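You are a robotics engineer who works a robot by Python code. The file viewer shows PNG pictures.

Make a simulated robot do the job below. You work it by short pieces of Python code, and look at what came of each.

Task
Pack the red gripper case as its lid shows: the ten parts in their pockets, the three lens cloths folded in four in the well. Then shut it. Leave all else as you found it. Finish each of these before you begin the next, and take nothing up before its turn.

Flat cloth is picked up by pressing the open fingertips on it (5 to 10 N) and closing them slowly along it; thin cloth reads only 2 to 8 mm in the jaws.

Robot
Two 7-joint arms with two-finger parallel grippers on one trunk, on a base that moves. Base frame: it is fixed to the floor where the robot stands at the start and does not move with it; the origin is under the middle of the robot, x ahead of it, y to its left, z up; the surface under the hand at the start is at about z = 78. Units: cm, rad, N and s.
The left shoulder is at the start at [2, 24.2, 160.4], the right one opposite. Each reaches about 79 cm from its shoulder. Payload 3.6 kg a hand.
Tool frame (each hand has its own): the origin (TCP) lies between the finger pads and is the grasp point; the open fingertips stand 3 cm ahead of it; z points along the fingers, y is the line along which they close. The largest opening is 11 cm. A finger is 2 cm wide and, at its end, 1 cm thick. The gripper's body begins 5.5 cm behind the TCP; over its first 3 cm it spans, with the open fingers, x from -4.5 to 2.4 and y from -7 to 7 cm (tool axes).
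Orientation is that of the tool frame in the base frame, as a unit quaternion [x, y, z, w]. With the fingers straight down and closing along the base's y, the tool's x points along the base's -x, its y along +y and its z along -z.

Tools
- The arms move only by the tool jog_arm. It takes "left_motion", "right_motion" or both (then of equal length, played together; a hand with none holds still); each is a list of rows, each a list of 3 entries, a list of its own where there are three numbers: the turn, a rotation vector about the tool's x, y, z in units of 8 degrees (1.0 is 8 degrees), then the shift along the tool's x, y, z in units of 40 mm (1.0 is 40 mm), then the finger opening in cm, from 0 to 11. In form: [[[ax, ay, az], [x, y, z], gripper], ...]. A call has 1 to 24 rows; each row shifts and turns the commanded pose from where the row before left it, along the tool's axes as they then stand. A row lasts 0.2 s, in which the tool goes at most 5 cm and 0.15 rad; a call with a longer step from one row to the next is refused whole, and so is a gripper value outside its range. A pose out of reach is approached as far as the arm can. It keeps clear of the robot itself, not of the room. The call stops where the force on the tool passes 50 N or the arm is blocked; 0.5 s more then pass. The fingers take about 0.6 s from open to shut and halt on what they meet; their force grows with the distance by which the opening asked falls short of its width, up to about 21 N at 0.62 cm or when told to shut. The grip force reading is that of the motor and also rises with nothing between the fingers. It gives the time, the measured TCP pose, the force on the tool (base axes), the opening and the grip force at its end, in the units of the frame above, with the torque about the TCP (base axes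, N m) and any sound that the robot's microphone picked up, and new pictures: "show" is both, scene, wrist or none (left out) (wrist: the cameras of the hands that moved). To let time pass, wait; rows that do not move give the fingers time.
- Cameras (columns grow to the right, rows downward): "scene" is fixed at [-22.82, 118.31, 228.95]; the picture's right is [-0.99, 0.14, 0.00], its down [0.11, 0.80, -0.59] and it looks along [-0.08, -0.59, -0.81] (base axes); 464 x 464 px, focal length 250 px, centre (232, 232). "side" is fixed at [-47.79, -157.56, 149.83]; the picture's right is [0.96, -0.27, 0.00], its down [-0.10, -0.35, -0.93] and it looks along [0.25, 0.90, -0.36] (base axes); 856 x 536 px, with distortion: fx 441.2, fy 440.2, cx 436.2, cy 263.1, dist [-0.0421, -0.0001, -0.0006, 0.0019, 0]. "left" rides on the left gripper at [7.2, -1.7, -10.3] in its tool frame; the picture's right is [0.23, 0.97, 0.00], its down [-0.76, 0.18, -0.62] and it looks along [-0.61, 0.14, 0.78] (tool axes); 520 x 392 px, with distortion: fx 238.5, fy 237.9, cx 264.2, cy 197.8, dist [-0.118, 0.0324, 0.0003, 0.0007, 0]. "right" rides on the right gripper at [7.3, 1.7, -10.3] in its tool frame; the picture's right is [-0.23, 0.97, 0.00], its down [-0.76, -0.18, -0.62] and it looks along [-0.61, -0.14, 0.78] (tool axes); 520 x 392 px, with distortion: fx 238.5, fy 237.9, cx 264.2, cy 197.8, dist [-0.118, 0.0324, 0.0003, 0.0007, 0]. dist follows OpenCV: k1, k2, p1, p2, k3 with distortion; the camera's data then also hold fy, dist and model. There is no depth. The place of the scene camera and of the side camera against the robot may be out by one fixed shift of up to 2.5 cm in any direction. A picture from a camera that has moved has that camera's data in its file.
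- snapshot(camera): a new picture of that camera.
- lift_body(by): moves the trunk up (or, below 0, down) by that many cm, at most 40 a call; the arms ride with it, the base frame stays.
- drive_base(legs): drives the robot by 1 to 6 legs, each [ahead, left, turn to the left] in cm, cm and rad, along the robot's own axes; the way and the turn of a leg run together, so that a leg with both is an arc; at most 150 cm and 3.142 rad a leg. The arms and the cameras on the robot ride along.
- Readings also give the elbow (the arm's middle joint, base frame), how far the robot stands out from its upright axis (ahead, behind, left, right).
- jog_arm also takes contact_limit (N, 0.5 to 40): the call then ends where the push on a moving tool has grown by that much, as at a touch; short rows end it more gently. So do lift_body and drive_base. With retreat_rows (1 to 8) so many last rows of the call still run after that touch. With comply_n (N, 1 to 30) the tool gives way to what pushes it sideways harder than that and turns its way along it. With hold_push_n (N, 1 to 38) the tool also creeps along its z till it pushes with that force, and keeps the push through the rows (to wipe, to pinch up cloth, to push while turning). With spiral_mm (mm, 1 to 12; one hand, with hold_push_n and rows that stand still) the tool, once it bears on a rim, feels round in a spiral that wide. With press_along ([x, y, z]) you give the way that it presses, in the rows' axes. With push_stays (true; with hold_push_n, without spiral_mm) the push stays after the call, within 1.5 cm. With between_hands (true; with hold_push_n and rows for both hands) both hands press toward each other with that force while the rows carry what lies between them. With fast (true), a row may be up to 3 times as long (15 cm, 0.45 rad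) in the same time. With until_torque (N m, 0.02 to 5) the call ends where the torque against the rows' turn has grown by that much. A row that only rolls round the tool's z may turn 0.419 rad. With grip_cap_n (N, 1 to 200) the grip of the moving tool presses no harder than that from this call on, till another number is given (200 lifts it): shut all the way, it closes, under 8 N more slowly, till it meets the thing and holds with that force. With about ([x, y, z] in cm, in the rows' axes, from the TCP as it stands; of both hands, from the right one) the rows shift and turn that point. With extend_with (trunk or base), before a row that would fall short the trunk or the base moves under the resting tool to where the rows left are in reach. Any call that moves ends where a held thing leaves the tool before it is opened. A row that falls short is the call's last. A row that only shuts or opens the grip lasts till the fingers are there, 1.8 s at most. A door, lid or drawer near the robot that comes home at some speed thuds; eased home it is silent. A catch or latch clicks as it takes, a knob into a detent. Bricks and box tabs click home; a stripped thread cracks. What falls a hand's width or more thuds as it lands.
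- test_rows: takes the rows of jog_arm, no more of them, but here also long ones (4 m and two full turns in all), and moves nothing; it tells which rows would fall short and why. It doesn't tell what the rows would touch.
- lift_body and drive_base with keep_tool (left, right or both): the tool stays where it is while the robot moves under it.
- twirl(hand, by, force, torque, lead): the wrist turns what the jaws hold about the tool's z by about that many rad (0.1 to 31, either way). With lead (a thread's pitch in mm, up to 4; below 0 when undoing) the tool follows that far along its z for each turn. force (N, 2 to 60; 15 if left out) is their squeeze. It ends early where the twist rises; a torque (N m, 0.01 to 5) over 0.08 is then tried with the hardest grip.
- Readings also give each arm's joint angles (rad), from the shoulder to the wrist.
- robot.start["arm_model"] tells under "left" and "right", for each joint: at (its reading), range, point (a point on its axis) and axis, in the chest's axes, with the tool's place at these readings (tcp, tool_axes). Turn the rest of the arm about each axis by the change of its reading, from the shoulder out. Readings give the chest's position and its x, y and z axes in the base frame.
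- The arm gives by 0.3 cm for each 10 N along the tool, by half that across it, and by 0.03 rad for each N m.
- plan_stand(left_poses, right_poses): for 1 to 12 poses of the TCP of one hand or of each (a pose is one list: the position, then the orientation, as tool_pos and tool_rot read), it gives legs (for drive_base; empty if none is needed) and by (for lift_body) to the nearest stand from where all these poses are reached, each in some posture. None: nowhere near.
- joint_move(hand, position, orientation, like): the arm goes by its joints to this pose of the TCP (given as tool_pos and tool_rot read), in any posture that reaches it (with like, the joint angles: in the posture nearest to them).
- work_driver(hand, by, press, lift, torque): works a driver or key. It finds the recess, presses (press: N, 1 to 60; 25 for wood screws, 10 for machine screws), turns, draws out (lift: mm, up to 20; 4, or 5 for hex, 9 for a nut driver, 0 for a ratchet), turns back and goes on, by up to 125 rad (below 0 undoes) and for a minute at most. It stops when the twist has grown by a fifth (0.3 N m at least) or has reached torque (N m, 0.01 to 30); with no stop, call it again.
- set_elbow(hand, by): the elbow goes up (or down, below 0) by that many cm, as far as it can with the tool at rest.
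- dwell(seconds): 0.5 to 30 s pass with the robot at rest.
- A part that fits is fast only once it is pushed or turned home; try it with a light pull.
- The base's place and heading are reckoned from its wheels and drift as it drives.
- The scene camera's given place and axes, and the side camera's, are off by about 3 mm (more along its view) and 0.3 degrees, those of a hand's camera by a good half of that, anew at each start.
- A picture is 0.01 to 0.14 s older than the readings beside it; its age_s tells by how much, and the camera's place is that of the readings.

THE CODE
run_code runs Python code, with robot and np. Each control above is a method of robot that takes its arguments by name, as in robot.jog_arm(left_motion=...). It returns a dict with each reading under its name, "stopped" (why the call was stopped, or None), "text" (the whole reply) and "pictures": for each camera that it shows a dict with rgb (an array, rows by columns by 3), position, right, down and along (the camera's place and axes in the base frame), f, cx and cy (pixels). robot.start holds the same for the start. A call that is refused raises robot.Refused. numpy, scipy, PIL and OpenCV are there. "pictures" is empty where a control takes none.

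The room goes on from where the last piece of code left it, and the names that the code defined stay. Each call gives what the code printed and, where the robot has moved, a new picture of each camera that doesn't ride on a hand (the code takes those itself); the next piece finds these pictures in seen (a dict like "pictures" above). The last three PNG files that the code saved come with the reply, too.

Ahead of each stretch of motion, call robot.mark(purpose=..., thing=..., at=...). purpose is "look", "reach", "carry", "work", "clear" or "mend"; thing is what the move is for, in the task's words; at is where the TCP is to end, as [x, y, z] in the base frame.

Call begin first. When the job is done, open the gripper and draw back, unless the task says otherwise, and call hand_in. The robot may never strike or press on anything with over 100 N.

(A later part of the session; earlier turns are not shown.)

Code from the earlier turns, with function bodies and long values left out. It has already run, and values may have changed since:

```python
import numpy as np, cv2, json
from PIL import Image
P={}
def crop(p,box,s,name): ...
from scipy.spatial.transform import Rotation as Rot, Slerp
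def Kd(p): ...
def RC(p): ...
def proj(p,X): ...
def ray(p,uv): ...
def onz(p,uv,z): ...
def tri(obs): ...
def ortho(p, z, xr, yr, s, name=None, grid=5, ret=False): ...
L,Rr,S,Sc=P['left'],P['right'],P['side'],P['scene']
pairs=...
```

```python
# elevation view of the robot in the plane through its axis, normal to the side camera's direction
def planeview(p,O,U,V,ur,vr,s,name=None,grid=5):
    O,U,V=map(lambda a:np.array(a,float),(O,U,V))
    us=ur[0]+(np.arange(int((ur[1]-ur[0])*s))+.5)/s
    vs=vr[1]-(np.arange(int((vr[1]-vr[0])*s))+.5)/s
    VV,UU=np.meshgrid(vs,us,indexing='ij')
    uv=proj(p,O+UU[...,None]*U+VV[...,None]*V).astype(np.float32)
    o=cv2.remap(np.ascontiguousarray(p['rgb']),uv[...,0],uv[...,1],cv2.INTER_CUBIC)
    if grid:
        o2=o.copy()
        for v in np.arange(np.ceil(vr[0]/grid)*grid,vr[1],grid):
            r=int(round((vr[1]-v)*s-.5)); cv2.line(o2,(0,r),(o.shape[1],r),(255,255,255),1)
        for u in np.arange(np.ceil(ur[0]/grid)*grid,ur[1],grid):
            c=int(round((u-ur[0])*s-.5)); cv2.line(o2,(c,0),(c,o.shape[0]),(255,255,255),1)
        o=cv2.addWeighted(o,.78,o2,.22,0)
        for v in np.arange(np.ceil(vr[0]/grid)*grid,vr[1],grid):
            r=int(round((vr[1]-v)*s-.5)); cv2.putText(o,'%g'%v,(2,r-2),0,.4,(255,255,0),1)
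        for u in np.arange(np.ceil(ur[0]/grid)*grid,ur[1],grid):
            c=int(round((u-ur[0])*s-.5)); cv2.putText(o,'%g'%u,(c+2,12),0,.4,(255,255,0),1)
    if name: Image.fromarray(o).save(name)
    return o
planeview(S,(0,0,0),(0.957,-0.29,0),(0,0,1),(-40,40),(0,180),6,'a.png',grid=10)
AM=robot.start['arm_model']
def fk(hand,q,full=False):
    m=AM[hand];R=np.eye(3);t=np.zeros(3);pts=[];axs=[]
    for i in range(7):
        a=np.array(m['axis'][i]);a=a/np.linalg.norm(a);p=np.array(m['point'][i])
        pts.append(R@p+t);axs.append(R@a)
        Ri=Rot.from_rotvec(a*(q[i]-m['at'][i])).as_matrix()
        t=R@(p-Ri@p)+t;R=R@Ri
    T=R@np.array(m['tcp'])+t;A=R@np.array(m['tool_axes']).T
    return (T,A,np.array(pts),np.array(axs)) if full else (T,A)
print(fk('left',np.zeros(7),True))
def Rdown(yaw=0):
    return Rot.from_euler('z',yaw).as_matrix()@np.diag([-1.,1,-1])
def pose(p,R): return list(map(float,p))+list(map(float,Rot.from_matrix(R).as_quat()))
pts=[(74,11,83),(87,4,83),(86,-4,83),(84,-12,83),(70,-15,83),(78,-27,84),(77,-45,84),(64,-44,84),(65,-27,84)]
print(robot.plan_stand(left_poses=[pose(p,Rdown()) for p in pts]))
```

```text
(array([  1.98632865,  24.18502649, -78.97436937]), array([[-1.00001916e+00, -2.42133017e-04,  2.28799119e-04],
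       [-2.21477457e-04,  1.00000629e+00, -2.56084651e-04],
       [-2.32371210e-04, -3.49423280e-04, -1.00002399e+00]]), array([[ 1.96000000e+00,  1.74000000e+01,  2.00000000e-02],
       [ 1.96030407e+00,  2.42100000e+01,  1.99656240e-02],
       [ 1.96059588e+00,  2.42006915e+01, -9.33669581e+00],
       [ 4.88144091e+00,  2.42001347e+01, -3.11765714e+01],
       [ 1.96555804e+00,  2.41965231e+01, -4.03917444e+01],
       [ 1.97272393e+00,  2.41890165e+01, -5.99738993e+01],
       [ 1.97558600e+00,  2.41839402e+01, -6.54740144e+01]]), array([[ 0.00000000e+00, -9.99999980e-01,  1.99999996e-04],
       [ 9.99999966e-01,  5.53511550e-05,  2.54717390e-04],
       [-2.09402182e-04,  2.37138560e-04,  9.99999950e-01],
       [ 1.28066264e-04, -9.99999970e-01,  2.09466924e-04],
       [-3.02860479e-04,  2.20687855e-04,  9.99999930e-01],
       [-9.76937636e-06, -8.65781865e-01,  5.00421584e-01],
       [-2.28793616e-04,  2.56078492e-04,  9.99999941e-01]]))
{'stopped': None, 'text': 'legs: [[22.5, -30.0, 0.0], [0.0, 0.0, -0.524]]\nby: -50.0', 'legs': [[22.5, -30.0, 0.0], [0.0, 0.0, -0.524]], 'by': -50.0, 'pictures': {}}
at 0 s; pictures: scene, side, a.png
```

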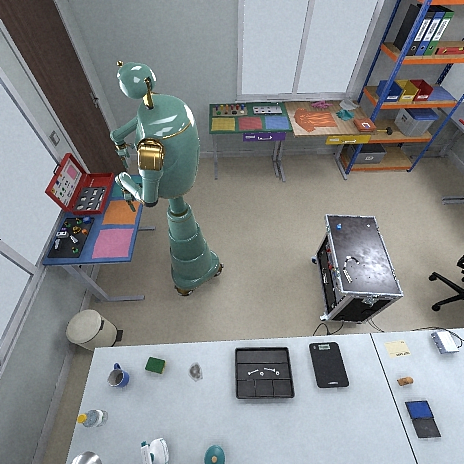

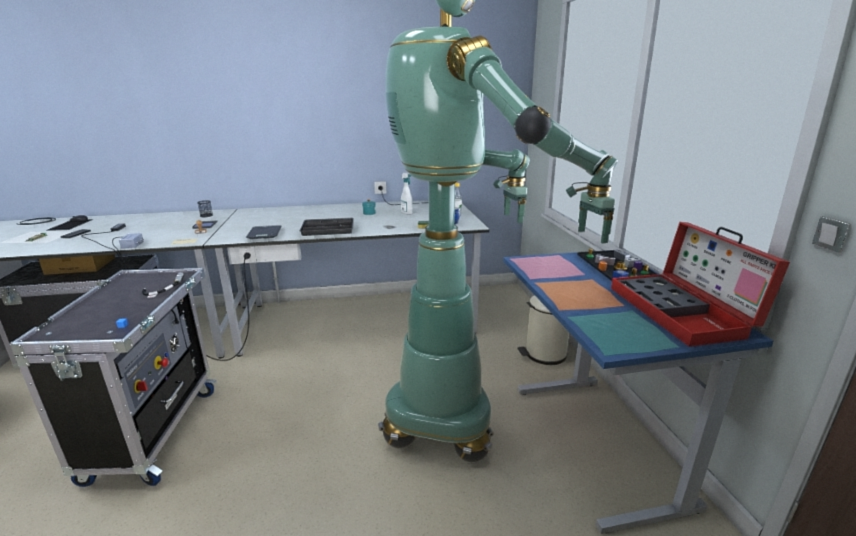

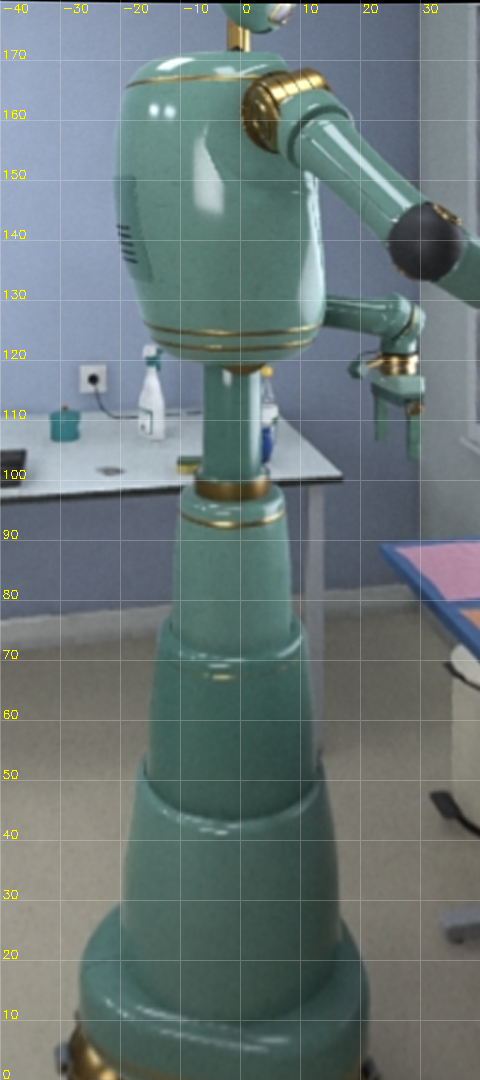

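```python
import time
ST=dict(robot.start)
def upd(r):
    for k,v in r.items():
        if k not in('pictures','text','stopped'): ST[k]=v
    return r
def cur(h):
    return np.array(ST[h+'_tool_pos'],float),Rot.from_quat(ST[h+'_tool_rot']).as_matrix()
def yawof(R): return np.arctan2(-R[1,0],-R[0,0])
def brief(r,hs=('left',)):
    s='t=%.1f stop=%s '%(r.get('t',-1),r['stopped'])
    for h in hs:
        p,R=cur(h)
        s+='| %s p=%s yaw=%.1f z=%s F=%s w=%.2f g=%.1f el=%s q=%s'%(h,p,np.degrees(yawof(R)),np.round(R[:,2],3),ST[h+'_contact_force'],ST[h+'_width'],ST[h+'_grasp_force'],ST[h+'_elbow'],np.round(ST[h+'_joint angles'],2))
    extra=[l for l in r['text'].split('\n') if not any(l.startswith(k) for k in('t:','left_','right_','trunk tr','robot x','stands','chest'))]
    print(s,extra)
def densify(way,blend):
    # way: list of (p,R,g); rounded corners
    n=len(way);out=[]
    def lerp(a,b,t):
        d=Rot.from_matrix(a[1].T@b[1]).as_rotvec()
        return (a[0]+(b[0]-a[0])*t,a[1]@Rot.from_rotvec(d*t).as_matrix(),a[2]+(b[2]-a[2])*t)
    prev=way[0]
    for i in range(1,n):
        bl=blend[i-1] if hasattr(blend,'__len__') and i<n-1 else (0 if hasattr(blend,'__len__') else blend)
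        if i<n-1 and bl>0:
            l0=np.linalg.norm(way[i][0]-way[i-1][0]);l1=np.linalg.norm(way[i+1][0]-way[i][0])
            a=lerp(way[i],way[i-1],min(.5,bl/max(l0,1e-6)));b=lerp(way[i],way[i+1],min(.5,bl/max(l1,1e-6)))
            out+=[lerp(prev,a,t) for t in np.linspace(0,1,30,endpoint=False)]
            out+=[lerp(lerp(a,way[i],t),lerp(way[i],b,t),t) for t in np.linspace(0,1,30,endpoint=False)]
            prev=b
        else:
            out+=[lerp(prev,way[i],t) for t in np.linspace(0,1,30,endpoint=False)];prev=way[i]
    out.append(way[-1]);return out,lerp
def sample(way,v=4.0,w=0.13,blend=3,n=None,ease=True):
    d,lerp=densify(way,blend)
    c=[0]
    for a,b in zip(d[:-1],d[1:]):
        c.append(c[-1]+max(np.linalg.norm(b[0]-a[0])/v,Rot.from_matrix(a[1].T@b[1]).magnitude()/w,abs(b[2]-a[2])/6,1e-6))
    c=np.array(c)
    def wts(n):
        x=np.ones(n)
        if ease and n>=3: x[0]=.55;x[-1]=.45
        if ease and n>=7: x[0]=.4;x[1]=.8;x[-2]=.7;x[-1]=.3
        return x
    if n is None:
        n=1
        while wts(n).sum()<c[-1]-1e-9: n+=1
    s=np.cumsum(wts(n));s=s/s[-1]*c[-1]
    out=[]
    for x in s:
        i=min(np.searchsorted(c,x,'right')-1,len(d)-2);out.append(lerp(d[i],d[i+1],min(1,(x-c[i])/(c[i+1]-c[i]))))
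    return out
def torows(p,R,seq):
    rows=[]
    for q,Q,g in seq:
        rv=Rot.from_matrix(R.T@Q).as_rotvec();sh=R.T@(q-p)
        rows.append([[float(x) for x in rv/np.radians(8)],[float(x) for x in sh/4],float(np.clip(g,0,11))]);p,R=q,Q
    return rows
G={'left':11.,'right':11.}
def mkway(h,pts):
    p,R=cur(h);way=[(p,R,G[h])]
    for w in pts:
        q=np.array(w[0],float);Q=w[1] if len(w)>1 and w[1] is not None else way[-1][1]
        if np.isscalar(Q): Q=Rdown(np.radians(Q))
        g=w[2] if len(w)>2 and w[2] is not None else way[-1][2]
        way.append((q,Q,g))
    return way
def plan(h,pts,**k):
    way=mkway(h,pts);return torows(way[0][0],way[0][1],sample(way,**k))
def go(h,pts,v=4.0,w=0.13,blend=3,ease=True,test=False,quiet=False,**kw):
    rows=plan(h,pts,v=v,w=w,blend=blend,ease=ease)
    if test:
        print(len(rows),'rows:',robot.test_rows(**{h+'_motion':rows[:24]})['text']);return
    for i in range(0,len(rows),24):
        r=upd(robot.jog_arm(**{h+'_motion':rows[i:i+24]},**kw));G[h]=rows[i:i+24][-1][2]
        if r['stopped']: break
    if not quiet: brief(r,(h,))
    return r
def grip(h,g,n=1,**kw):
    r=upd(robot.jog_arm(**{h+'_motion':[[[0,0,0],[0,0,0],float(g)]]*n},**kw));G[h]=g;brief(r,(h,));return r
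PICS={}
def snap(c,name=None):
    p=robot.snapshot(camera=c)['pictures'][c]
    if c in('left','right'): p['tool']=cur(c);p['w']=ST[c+'_width']
    if name: PICS[name]=p
    return p
def ik(h,T,A,q0,it=200):
    q=np.array(q0,float);rg=np.array(AM[h]['range']);mid=rg.mean(1);half=(rg[:,1]-rg[:,0])/2
    for _ in range(it):
        t,a,pts,axs=fk(h,q,True)
        e=np.r_[(T-t)/30,Rot.from_matrix(A@a.T).as_rotvec()]
        J=np.r_[np.cross(axs,t-pts).T/30,axs.T]
        Jp=J.T@np.linalg.inv(J@J.T+1e-4*np.eye(6))
        dq=Jp@e+(np.eye(7)-Jp@J)@(-0.1*((q-mid)/half)**5)
        m=np.abs(dq).max();q=np.clip(q+dq*min(1,.2/max(m,1e-9)),rg[:,0],rg[:,1])
    return q,np.linalg.norm(e),pts[3]
def tochest(p,R,base,zs):
    B=Rot.from_euler('z',base[2]).as_matrix()
    return B.T@(np.array(p,float)-[base[0],base[1],zs]),B.T@R
base=(19.3,-21.5,np.radians(-65))
q=ST['left_joint angles']
for p,y,zs in [((50,-30,105),-30,160.4),((68,-15,103),0,160.4),((68,-15,103),0,145),((68,-15,103),0,130.4),((88.5,5,84),0,130.4),((88.5,5,84),80,130.4),((87,-4,84),0,130.4),((75,12,84),0,130.4),((79,-46,85),0,130.4),((65,-27,85),0,130.4),((65,-27,93),0,130.4),((65,-44,85),0,130.4)]:
    T,A=tochest(p,Rdown(np.radians(y)),base,zs);q,e,el=ik('left',T,A,q);print(p,y,zs,np.round(q,2),round(e,3),np.round(el))
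```

```text
(50, -30, 105) -30 160.4 [-0.22  0.59 -0.59  1.84  0.81 -1.58  1.74] 0.0 [ -2.  40. -27.]
(68, -15, 103) 0 160.4 [-0.36  1.13 -0.63  1.58  1.06 -0.78  1.77] 0.0 [ -1.  52. -15.]
(68, -15, 103) 0 145 [ 0.08  1.72 -1.19  2.11  1.1  -0.68  2.1 ] 0.0 [ 3. 55.  2.]
(68, -15, 103) 0 130.4 [ 0.42  2.15 -1.23  2.4   1.64 -0.82  1.78] 0.0 [-3. 52. 14.]
(88.5, 5, 84) 0 130.4 [-0.53  0.86  0.76  0.87  1.47 -1.51  0.51] 0.0 [ -6.  49. -17.]
(88.5, 5, 84) 80 130.4 [-0.25  0.71  1.13  0.87  1.06 -1.75  1.82] 0.0 [ -2.  47. -22.]
(87, -4, 84) 0 130.4 [-0.33  0.67  0.83  1.16  1.24 -1.78  0.79] 0.0 [ -4.  45. -22.]
(75, 12, 84) 0 130.4 [-0.51  0.3   1.38  1.4   1.19 -1.94  0.42] 0.0 [-12.  36. -26.]
(79, -46, 85) 0 130.4 [ 0.57  0.32  0.15  0.94  0.8  -1.9   1.44] 0.0 [ 20.  35. -23.]
(65, -27, 85) 0 130.4 [-0.37  0.78 -0.04  1.99  1.26 -1.79  2.01] 0.0 [ -3.  46. -22.]
(65, -27, 93) 0 130.4 [-0.22  1.42 -0.4   2.2   1.46 -1.4   2.28] 0.0 [ 3. 55. -6.]
(65, -44, 85) 0 130.4 [ 0.46  0.77 -0.8   1.56  1.39 -1.71  2.2 ] 0.0 [ 14.  44. -20.]
at 0 s; pictures: none, as the robot has not moved
```

```python
def leg_to(x,y,th):
    x0,y0,t0=ST['robot x, y, heading'];d=Rot.from_euler('z',-t0).as_matrix()[:2,:2]@np.array([x-x0,y-y0]);a=th-t0
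    if abs(a)>1e-4: d=(a/2)/np.sin(a/2)*Rot.from_euler('z',-a/2).as_matrix()[:2,:2]@d
    return [float(d[0]),float(d[1]),float(a)]
leg=leg_to(19.0,-21.5,np.radians(-65));print(leg)
robot.mark(purpose='reach',thing='parts on the mat',at=[28,-49,107.7])
r=upd(robot.drive_base(legs=[leg]));print(r['text'])
p=snap('left','L0');crop(p,(0,0,520,392),2,'a.png')
```

```text
[29.22168560104212, -8.18986289671664, -1.1314640137963143]
t: 8.7
left_tool_pos: [28.38, -47.91, 107.73]
left_tool_rot: [0.529, 0.849, -0.003, 0.001]
left_contact_force: [0.1, -0.2, 0.1]
left_wrist_torque: [0.03, 0.02, 0.02]
left_width: 10.98
left_grasp_force: 0.1
left_joint angles: [0.323, -0.03, -1.077, 1.323, 0.838, -1.817, 1.609]
left_elbow: [43.49, -23.49, 131.4]
right_tool_pos: [-4.95, -72.53, 111.66]
right_tool_rot: [0.531, 0.848, -0.001, -0.004]
right_contact_force: [0.0, 0.0, 0.1]
right_wrist_torque: [0.02, 0.01, 0.0]
right_width: 10.98
right_grasp_force: 0.2
right_joint angles: [0.319, 0.972, -0.737, 1.417, 1.422, -1.412, 0.681]
right_elbow: [-20.32, -51.4, 142.88]
trunk travel left (down, up): [-71.7, 4.6]
robot x, y, heading: [19.22, -20.79, -1.115]
stands out: [42.0, 31.0, 30.0, 56.0]
chest position: [19.09, -20.81, 160.41]
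chest axes: [[0.4414, -0.8973, -0.0009], [0.8973, 0.4414, 0.0002], [0.0002, -0.0009, 1.0]]
stops so far: 1
stopped in leg 1: the robot was blocked (the scanner: something stands in the base's way); the commanded pose is now the measured one
at 9 s; pictures: scene, side, a.png
```

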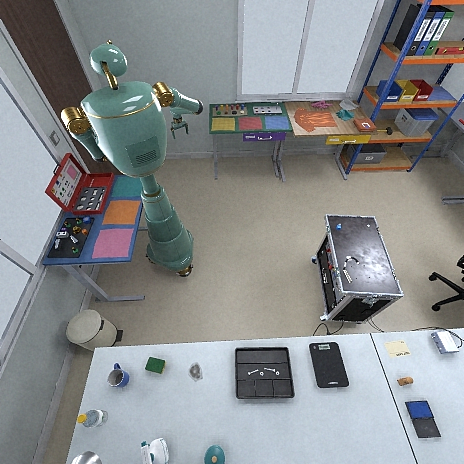

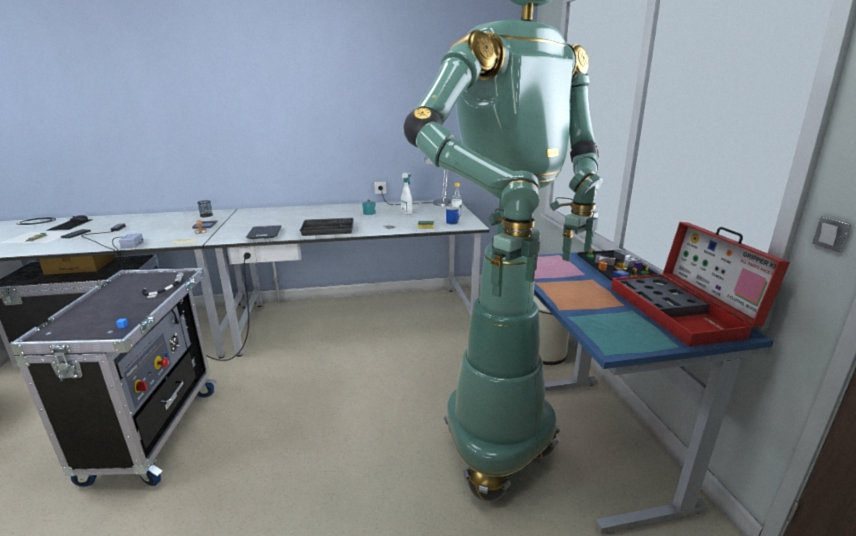

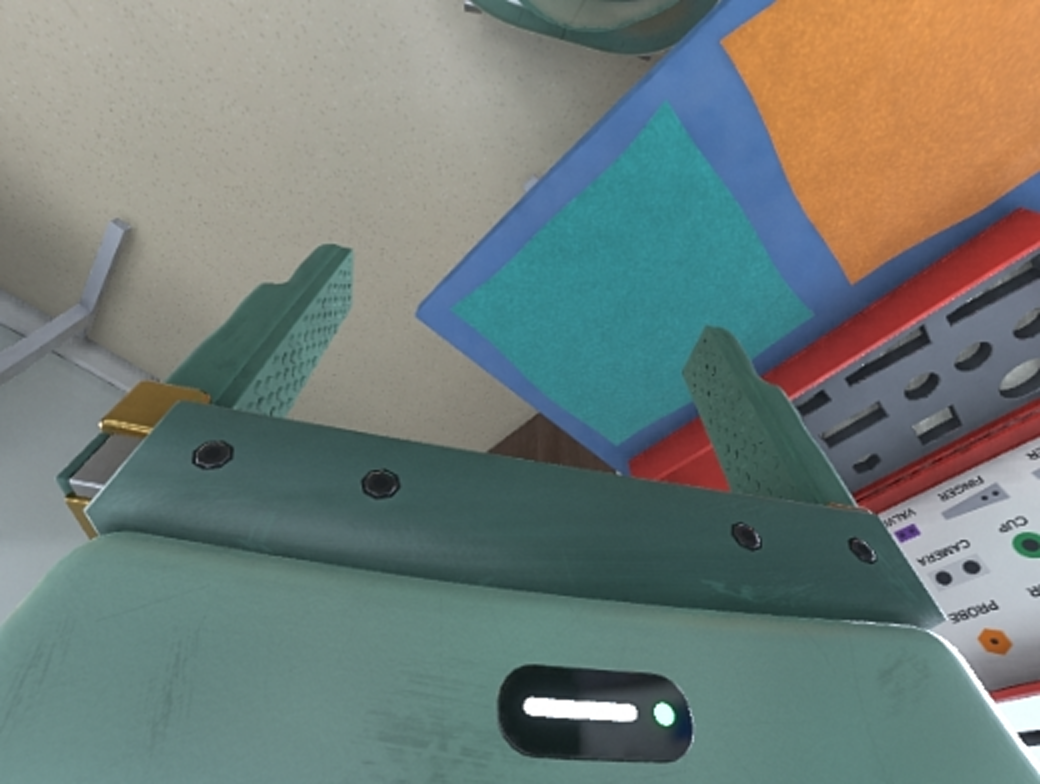

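```python
p=PICS['L0']
print(onz(p,np.array([(667,101),(721,43),(814,316),(853,283),(453,310),(619,445)])/2-.25,78.1))
go('left',[((69,-12,103),0)],test=True)
robot.mark(purpose='reach',thing='parts on the mat',at=[69,-12,103])
r=go('left',[((69,-12,103),0)])
p=snap('left','L1');crop(p,(0,0,520,392),2,'a.png')
```

```text
[[ 33.97155654 -38.58290938  78.1       ]
 [ 34.05910505 -33.48769783  78.1       ]
 [ 59.09838207 -41.27033839  78.1       ]
 [ 58.83007316 -36.78178697  78.1       ]
 [ 31.78328853 -63.3750478   78.1       ]
 [ 56.7969322  -65.84874403  78.1       ]]
16 rows: every row is in reach
t=12.5 stop=None | left p=[ 69.06 -11.89 103.13] yaw=-0.2 z=[-0.002  0.    -1.   ] F=[-0.2, 0.1, 0.0] w=10.98 g=0.0 el=[64.6, 3.89, 145.99] q=[-0.44  1.13 -0.53  1.55  1.13 -0.77  1.63] ["left joints allow a turn about the tool's z of: [4.887, -2.443]", 'stops so far: 1']
at 12 s; pictures: scene, side, a.png
```

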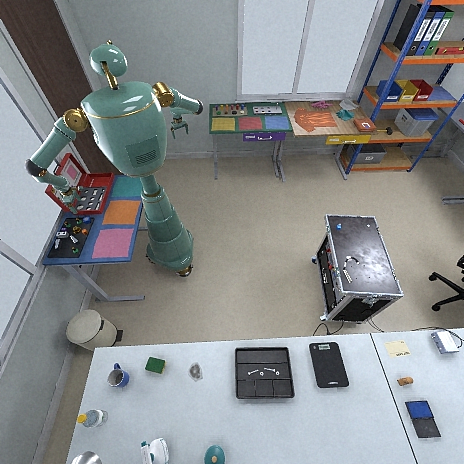

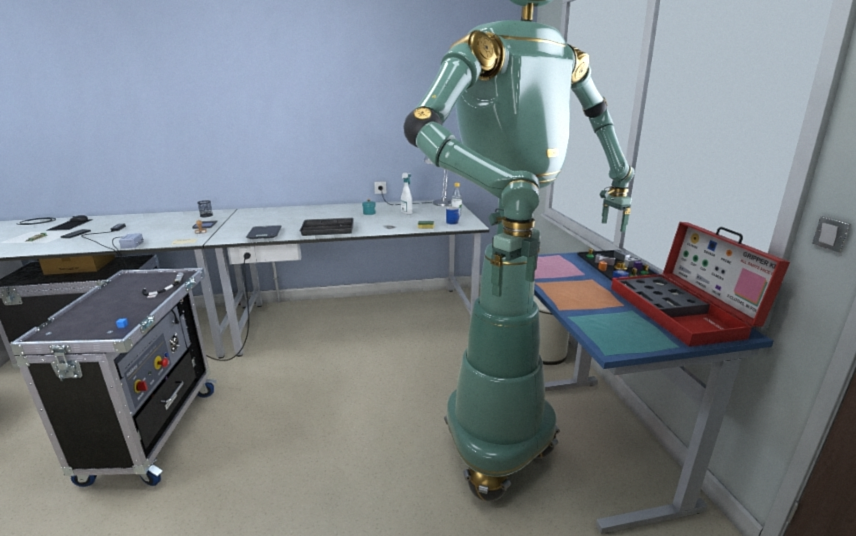

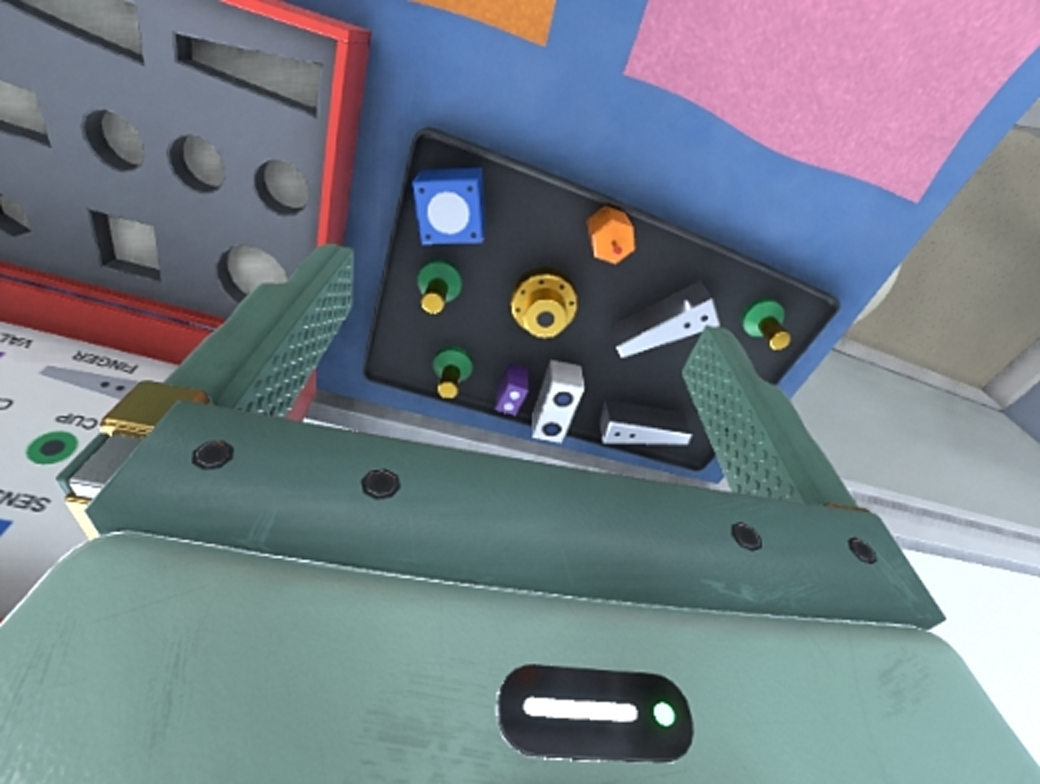

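```python
p=PICS['L1']
crop(p,(170,55,430,245),5,'a.png')
crop(p,(0,0,200,200),5,'b.png')
ortho(p,82,(58,98),(-50,22),18,'c.png')
```

```text
at 12 s; pictures: a.png, b.png, c.png
```

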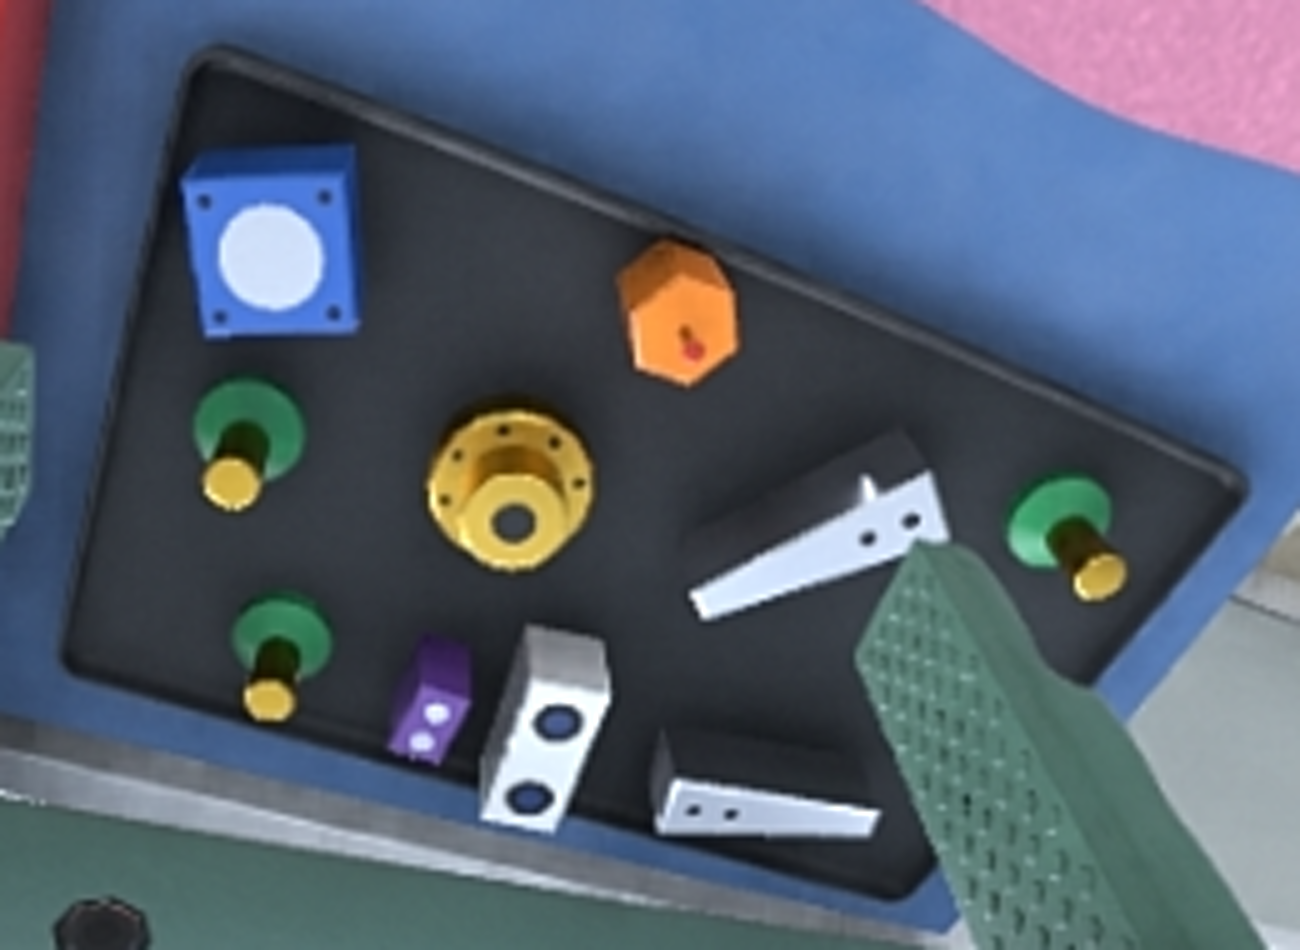

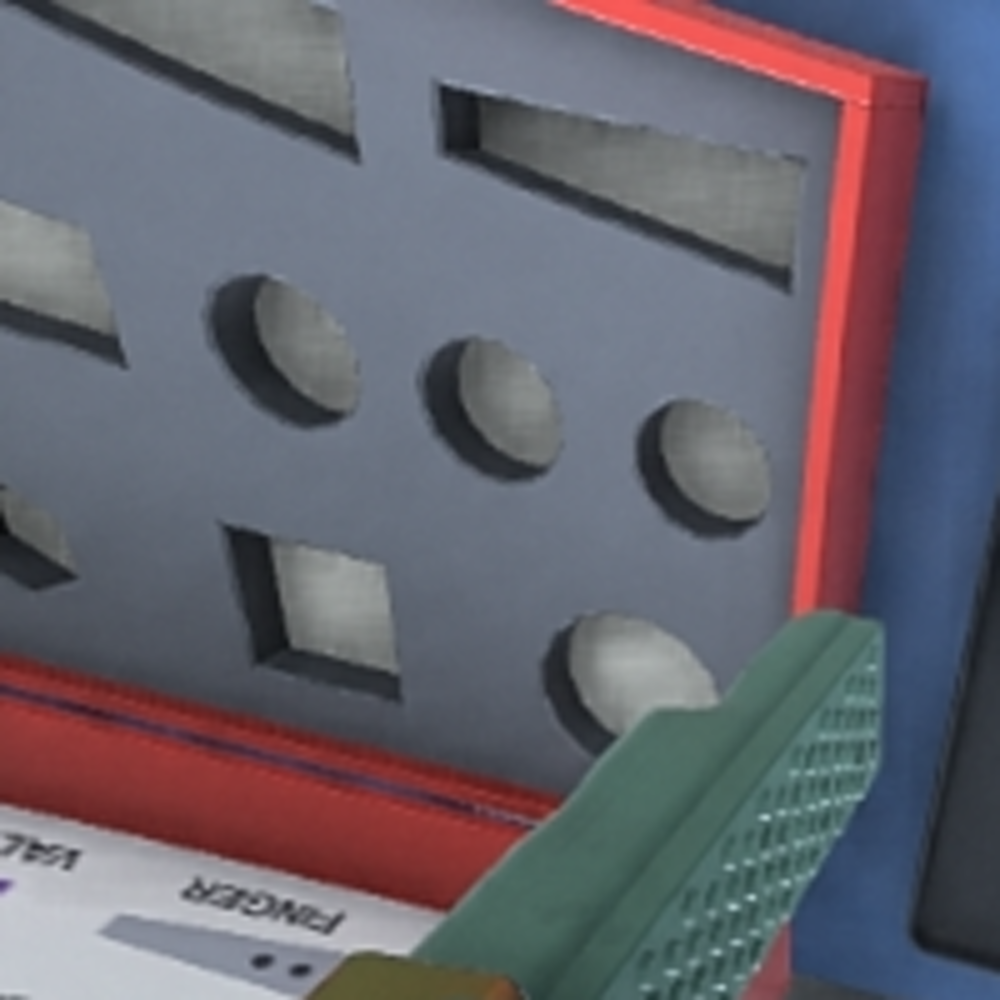

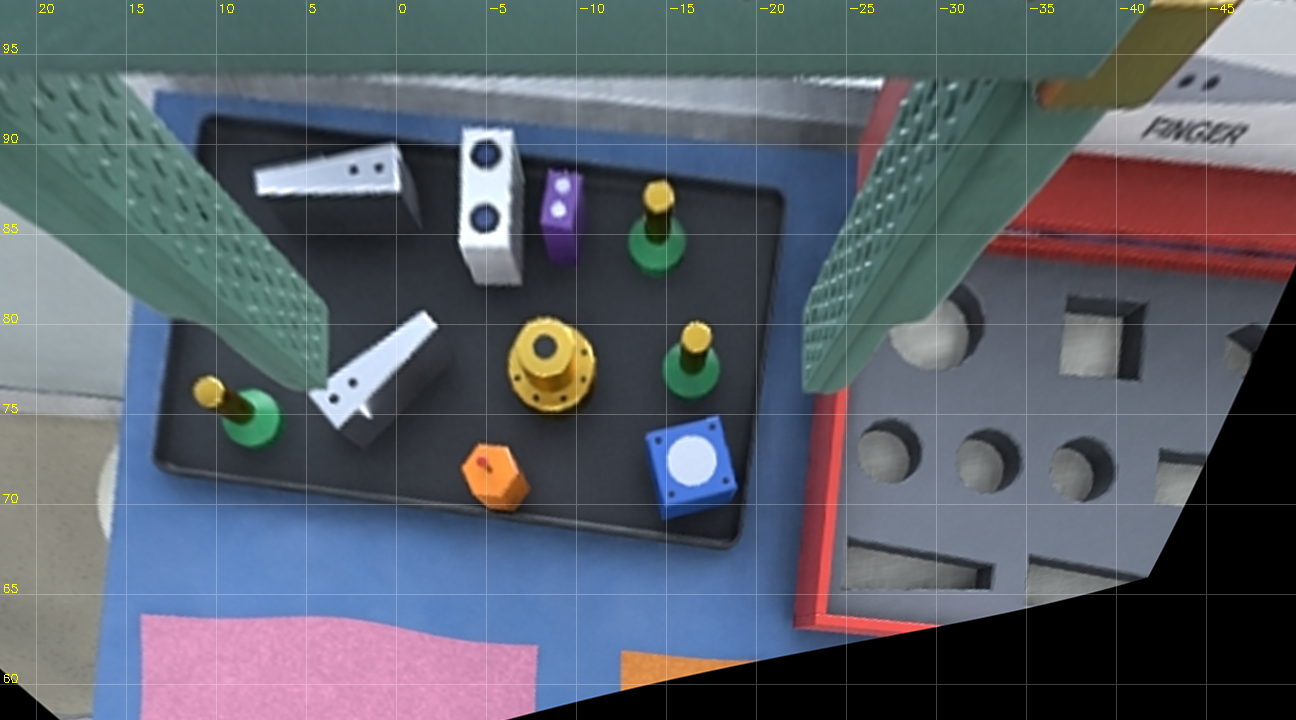

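```python
p=PICS['L1'];p0=PICS['L0']
def A(uv,box=(170,55),s=5): return (np.array(uv,float)+.5)/s-.5+np.array(box)
def height(p,bot,top,z0):
    B=onz(p,bot,z0)[0];v=ray(p,top)[0];d=B[:2]-p['position'][:2]
    t=d@v[:2]/(v[:2]@v[:2]);X=p['position']+t*v
    return np.round(B,2),np.round(X,2)
z0=78.3
print('cam',height(p,A((527,626)),A((521,672)),z0),height(p,A((604,638)),A((611,687)),z0))
print('valve',height(p,A((472,645)),A((468,703)),z0))
print('finger1',height(p,A((903,429)),A((932,470)),z0))
print('finger2',height(p,A((666,730)),A((673,779)),z0))
print('sensor',height(p,A((355,144)),A((350,174)),z0),height(p,A((197,152)),A((181,180)),z0))
print('probe',height(p,A((669,238)),A((678,278)),z0))
print('cupL',height(p,A((1059,521)),A((1100,575)),z0+.3))
print('cupM',height(p,A((249,429)),A((232,482)),z0+.3))
print('cupB',height(p,A((282,637)),A((269,699)),z0+.3))
print('flange',height(p,A((511,488)),A((513,523)),z0+.7))
crop(p0,(380,90,520,360),5,'a.png')
ortho(p0,82,(58,90),(-56,-20),25,'b.png')
ortho(p,82,(58,90),(-56,-20),25,'c.png')
```

```text
cam (array([84.64, -6.18, 78.3 ]), array([84.73, -6.47, 81.04])) (array([84.52, -3.35, 78.3 ]), array([84.53, -3.37, 81.22]))
valve (array([85.88, -7.9 , 78.3 ]), array([85.91, -8.04, 81.71]))
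finger1 (array([74.43,  3.71, 78.3 ]), array([74.41,  3.73, 81.24]))
finger2 (array([88.08,  0.2 , 78.3 ]), array([88.13,  0.11, 81.1 ]))
sensor (array([ 69.94, -14.92,  78.3 ]), array([ 69.96, -14.79,  81.52])) (array([ 71.07, -19.23,  78.3 ]), array([ 71.14, -19.12,  81.07]))
probe (array([70.47, -5.58, 78.3 ]), array([70.62, -5.76, 81.62]))
cupL (array([76.11, 10.32, 78.6 ]), array([76.13, 10.31, 82.05]))
cupM (array([ 79.09, -16.71,  78.6 ]), array([ 79.1 , -16.67,  82.2 ]))
cupB (array([ 86.84, -14.62,  78.6 ]), array([ 86.84, -14.61,  82.22]))
flange (array([79.1 , -8.18, 79.  ]), array([79.1 , -8.18, 81.3 ]))
at 12 s; pictures: a.png, b.png, c.png
```

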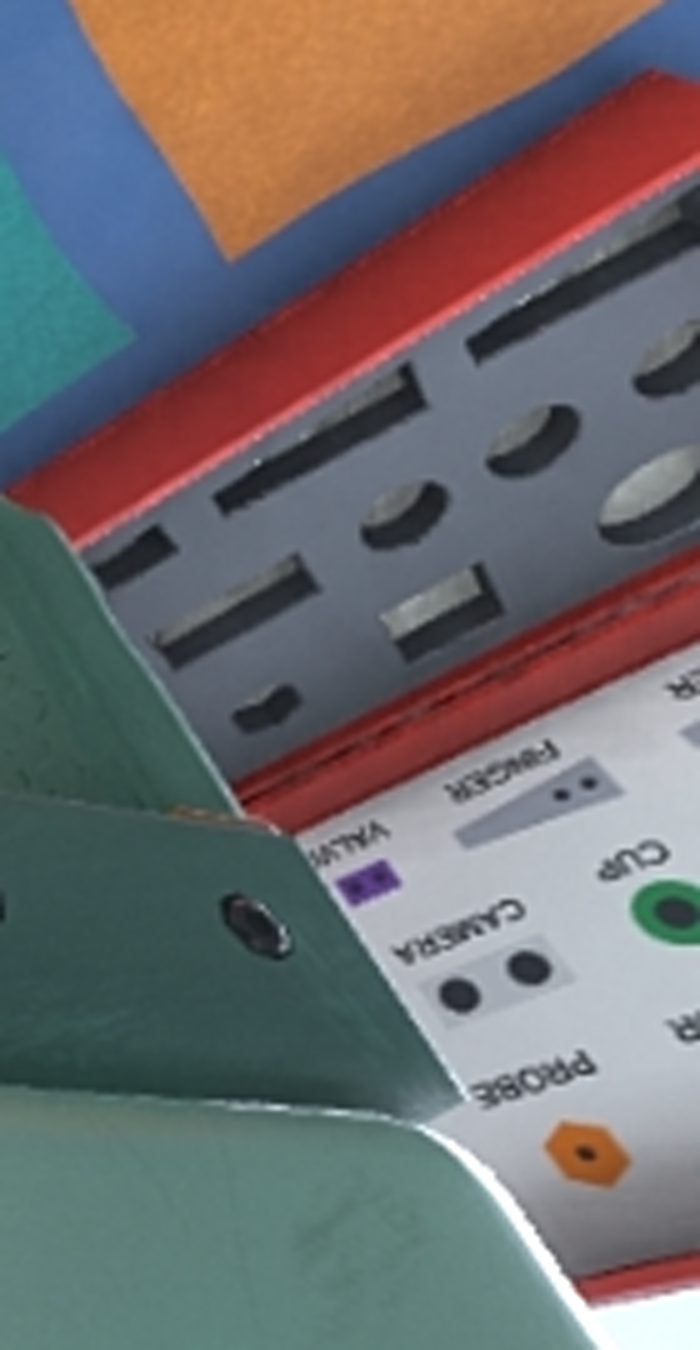

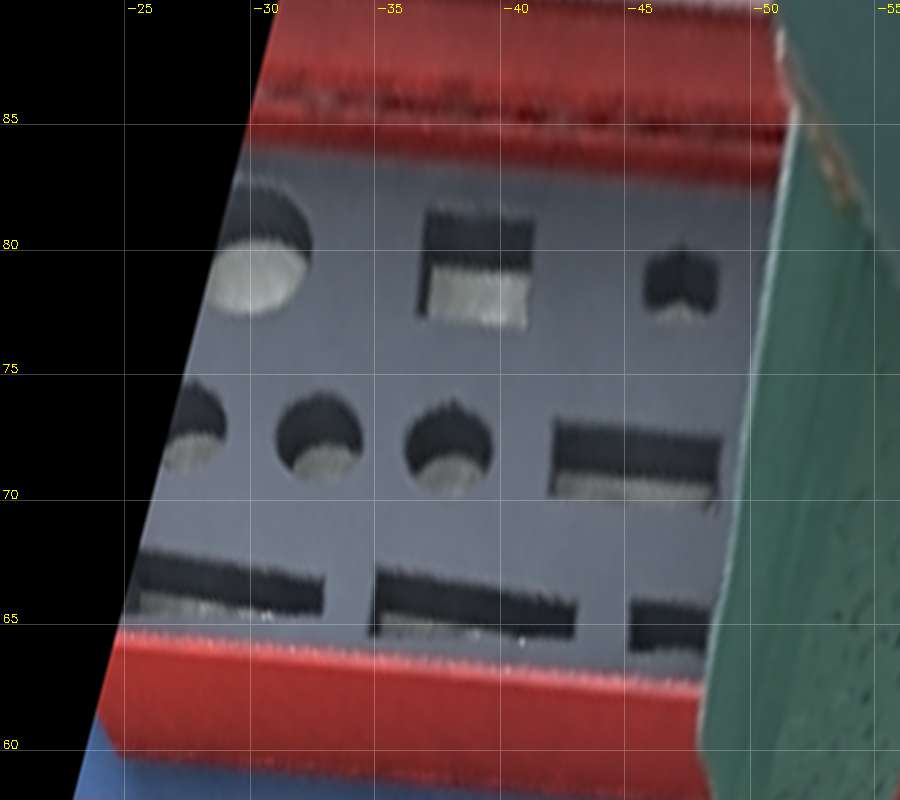

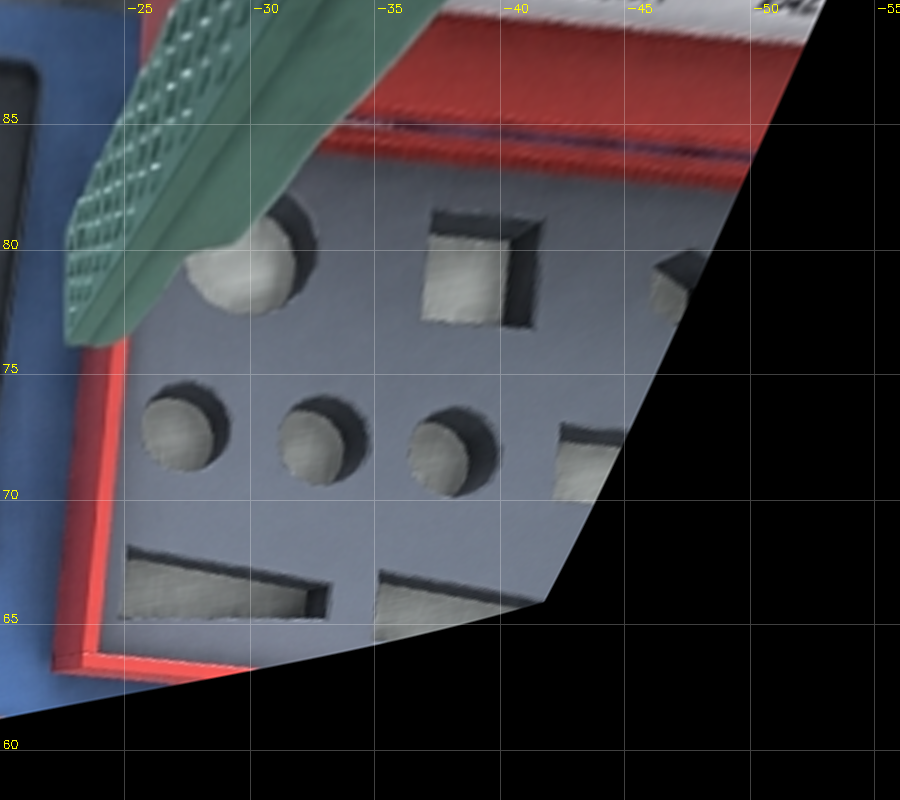

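```python
S1=snap('side','S1');C1=snap('scene','C1')
crop(S1,(520,170,700,310),6,'a.png')
crop(C1,(0,130,110,300),6,'b.png')
crop(p,(140,170,520,392),3,'c.png')
```

```text
at 12 s; pictures: a.png, b.png, c.png
```

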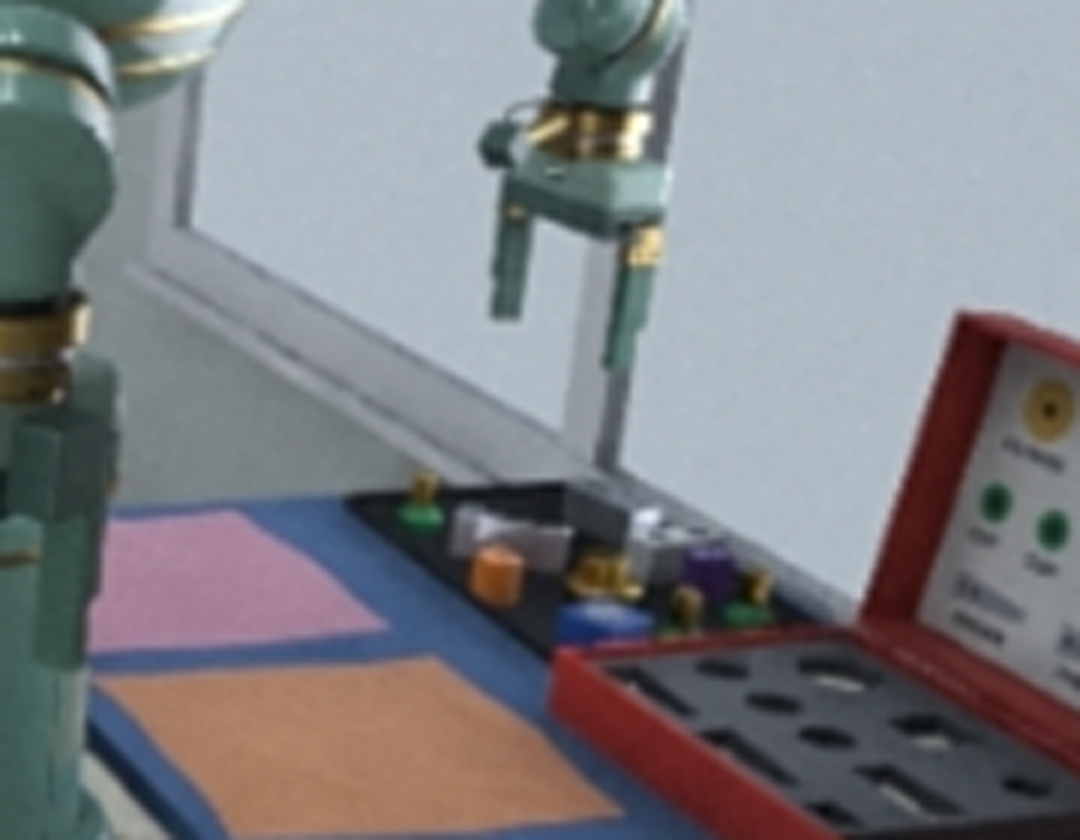

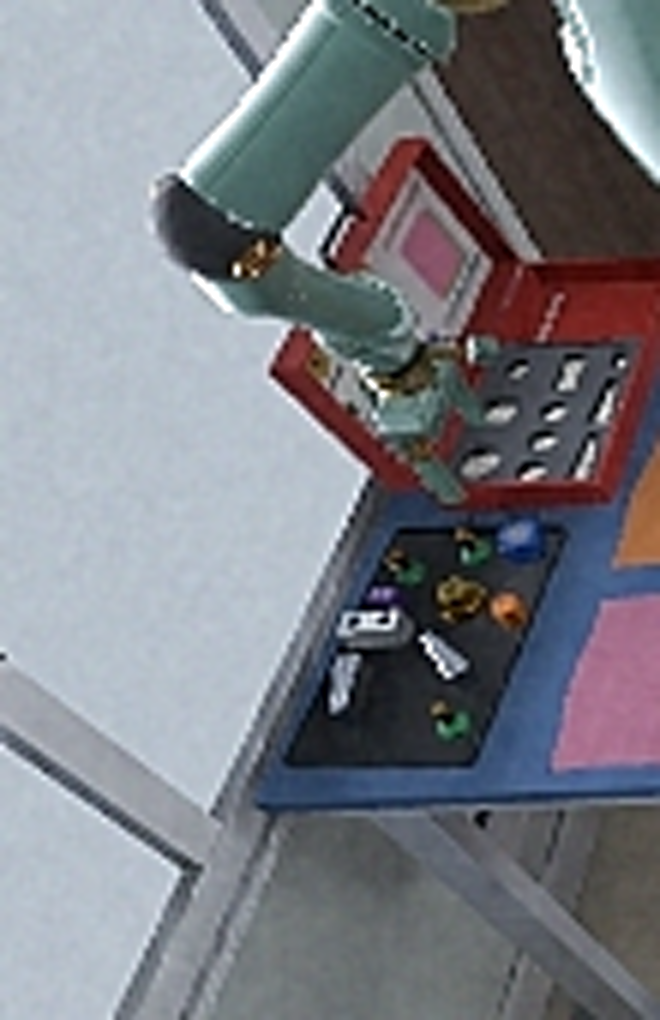

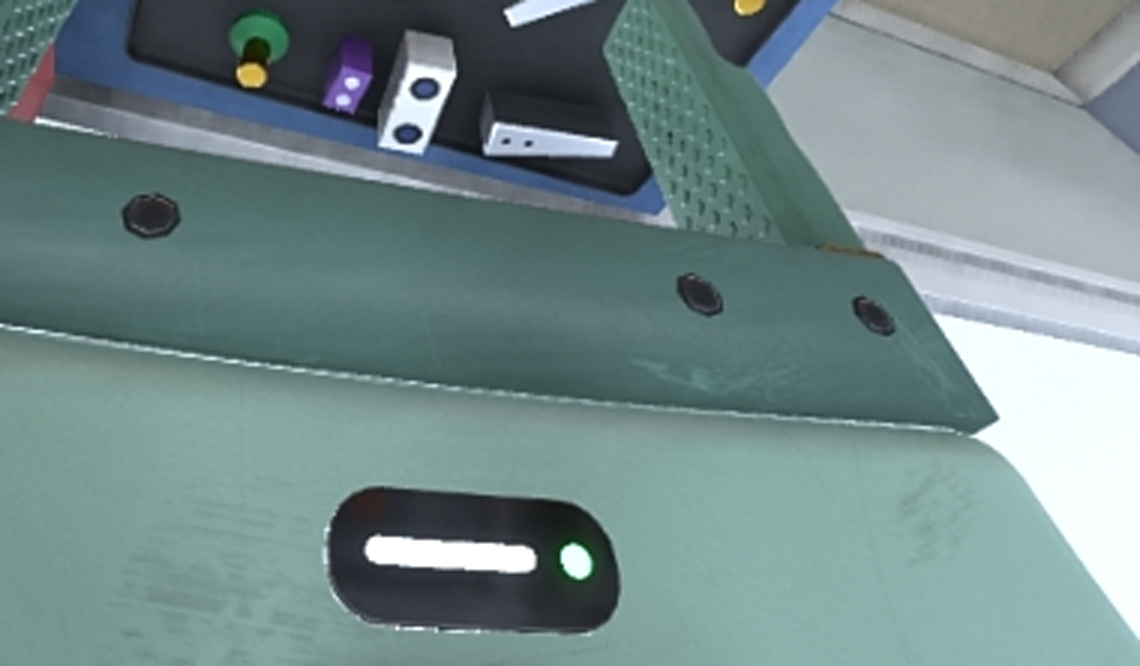

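```python
from scipy.optimize import least_squares
def B(uv,box,s): return (np.array(uv,float)+.5)/s-.5+np.array(box[:2])
# known points (hand cameras)
cl=dict(gr_fl=onz(p0,[B((667,101),(0,0),2)],78.1)[0],or_fr=onz(p0,[B((721,43),(0,0),2)],78.1)[0],gr_bl=onz(p0,[B((814,316),(0,0),2)],78.1)[0],or_br=onz(p0,[B((853,283),(0,0),2)],78.1)[0],gr_fr=onz(p0,[B((453,310),(0,0),2)],78.1)[0],gr_br=onz(p0,[B((619,445),(0,0),2)],78.1)[0],
 or_bl=onz(p,[B((546,46),(0,0),2)],78.1)[0],pk_br=onz(p,[B((623,73),(0,0),2)],78.1)[0],pk_bl=onz(p,[B((918,203),(0,0),2)],78.1)[0],
 pk_fl=onz(L,[B((741,329),(0,0),2)],78.1)[0],pk_fr=onz(L,[B((493,253),(0,0),2)],78.1)[0],or_fl=onz(L,[B((448,241),(0,0),2)],78.1)[0])
for k,v in cl.items(): print(k,np.round(v,2))
sideobs=dict(gr_fl=(309,470),or_fr=(277,442),gr_bl=(568,443),or_br=(537,424),gr_fr=(460,623),gr_br=(755,589),or_bl=(415,319),pk_br=(381,299),pk_bl=(279,220),pk_fl=(80,237),pk_fr=(160,317),or_fl=(178,331))
scobs=dict(or_br=(562,428),gr_bl=(570,398),or_bl=(504,590),pk_br=(492,632),pk_bl=(434,831),pk_fl=(688,816),pk_fr=(727,620),or_fl=(733,592))
def calib(cam,obs,box,s):
    def mk(x):
        c=dict(cam);c['position']=cam['position']+x[:3];Rm=Rot.from_rotvec(x[3:]).as_matrix()
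        for k in('right','down','along'): c[k]=Rm@cam[k]
        return c
    f=lambda x: np.r_[np.concatenate([proj(mk(x),cl[k])-B(v,box,s) for k,v in obs.items()])/.5,x[:3]/1.5,x[3:]/.005]
    s_=least_squares(f,np.zeros(6));print(np.round(s_.x,3),np.round(s_.fun[:-6]*.5,1));return mk(s_.x)
SIDE=calib(S,sideobs,(490,200),4);SCENE=calib(Sc,scobs,(30,140),7)
def fix(p,ref):
    q=dict(ref);q['rgb']=p['rgb'];return q
print('mullion',tri([(SIDE,B((614,465),(520,170),6)),(SCENE,B((210,818),(0,130),6))]))
print('lid top-left front',tri([(SIDE,B((160,95),(660,210),8)),(SCENE,B((135,385),(30,140),7))]))
print('lid top-left back',tri([(SIDE,B((228,98),(660,210),8)),(SCENE,B((105,362),(30,140),7))]))
print('lid top-right front',tri([(SIDE,B((950,408),(660,210),8)),(SCENE,B((283,90),(30,140),7))]))
print('lid top-right back',tri([(SIDE,B((1040,416),(660,210),8)),(SCENE,B((256,92),(30,140),7))]))
print('table back-left',onz(SCENE,[B((90,868),(30,140),7)],78),onz(p,[B((948,932),(170,55),5)],78),'back right',onz(SIDE,[B((1134,563),(490,200),4)],78))
```

```text
gr_fl [ 33.97 -38.58  78.1 ]
or_fr [ 34.06 -33.49  78.1 ]
gr_bl [ 59.1  -41.27  78.1 ]
or_br [ 58.83 -36.78  78.1 ]
gr_fr [ 31.78 -63.38  78.1 ]
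gr_br [ 56.8  -65.85  78.1 ]
or_bl [ 61.82 -12.34  78.1 ]
pk_br [62.12 -7.19 78.1 ]
pk_bl [64.1  17.68 78.1 ]
pk_fl [39.39 20.4  78.1 ]
pk_fr [37.57 -4.73 78.1 ]
or_fl [37.36 -8.74 78.1 ]
[ 1.478e+00  5.620e-01  8.370e-01 -0.000e+00  2.000e-03 -1.000e-03] [-0.5 -0.4  0.1  0.1  0.6  0.3 -0.3 -0.2 -0.3  0.1  0.4 -0.1 -1.7 -0.
  0.4  0.3 -0.2  0.5 -0.2 -0.7  1.1 -0.   0.6  0.2]
[ 1.834e+00  4.780e-01  2.860e-01  1.000e-03 -4.000e-03 -4.000e-03] [ 0.6 -0.3 -0.1  0.1  0.3  0.1  0.4 -0.5 -0.2 -0.3 -0.5  0.8 -0.2  0.1
 -0.3 -0.1]
mullion (array([100.79917101,  19.00170438,  78.42080204]), [array([ 0.4, -0.3]), array([0.4, 0.2])])
lid top-left front (array([ 89.91609717, -23.48311442, 103.48534493]), [array([-1.5,  1.4]), array([-1. , -0.7])])
lid top-left back (array([ 92.39695481, -25.71335987, 104.23524226]), [array([-0.2,  0.2]), array([-0.1, -0.1])])
lid top-right front (array([ 84.82707348, -68.70019451, 104.56059234]), [array([-0.2,  0.2]), array([-0.1, -0.1])])
lid top-right back (array([ 88.35040624, -69.61575532, 104.11040459]), [array([-0.5,  0.5]), array([-0.2, -0.2])])
table back-left [[96.68786705 17.38709209 78.        ]] [[96.73664458 16.86353858 78.        ]] back right [[ 88.9775636 -71.6285475  78.       ]]
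at 12 s; pictures: none, as the robot has not moved
```

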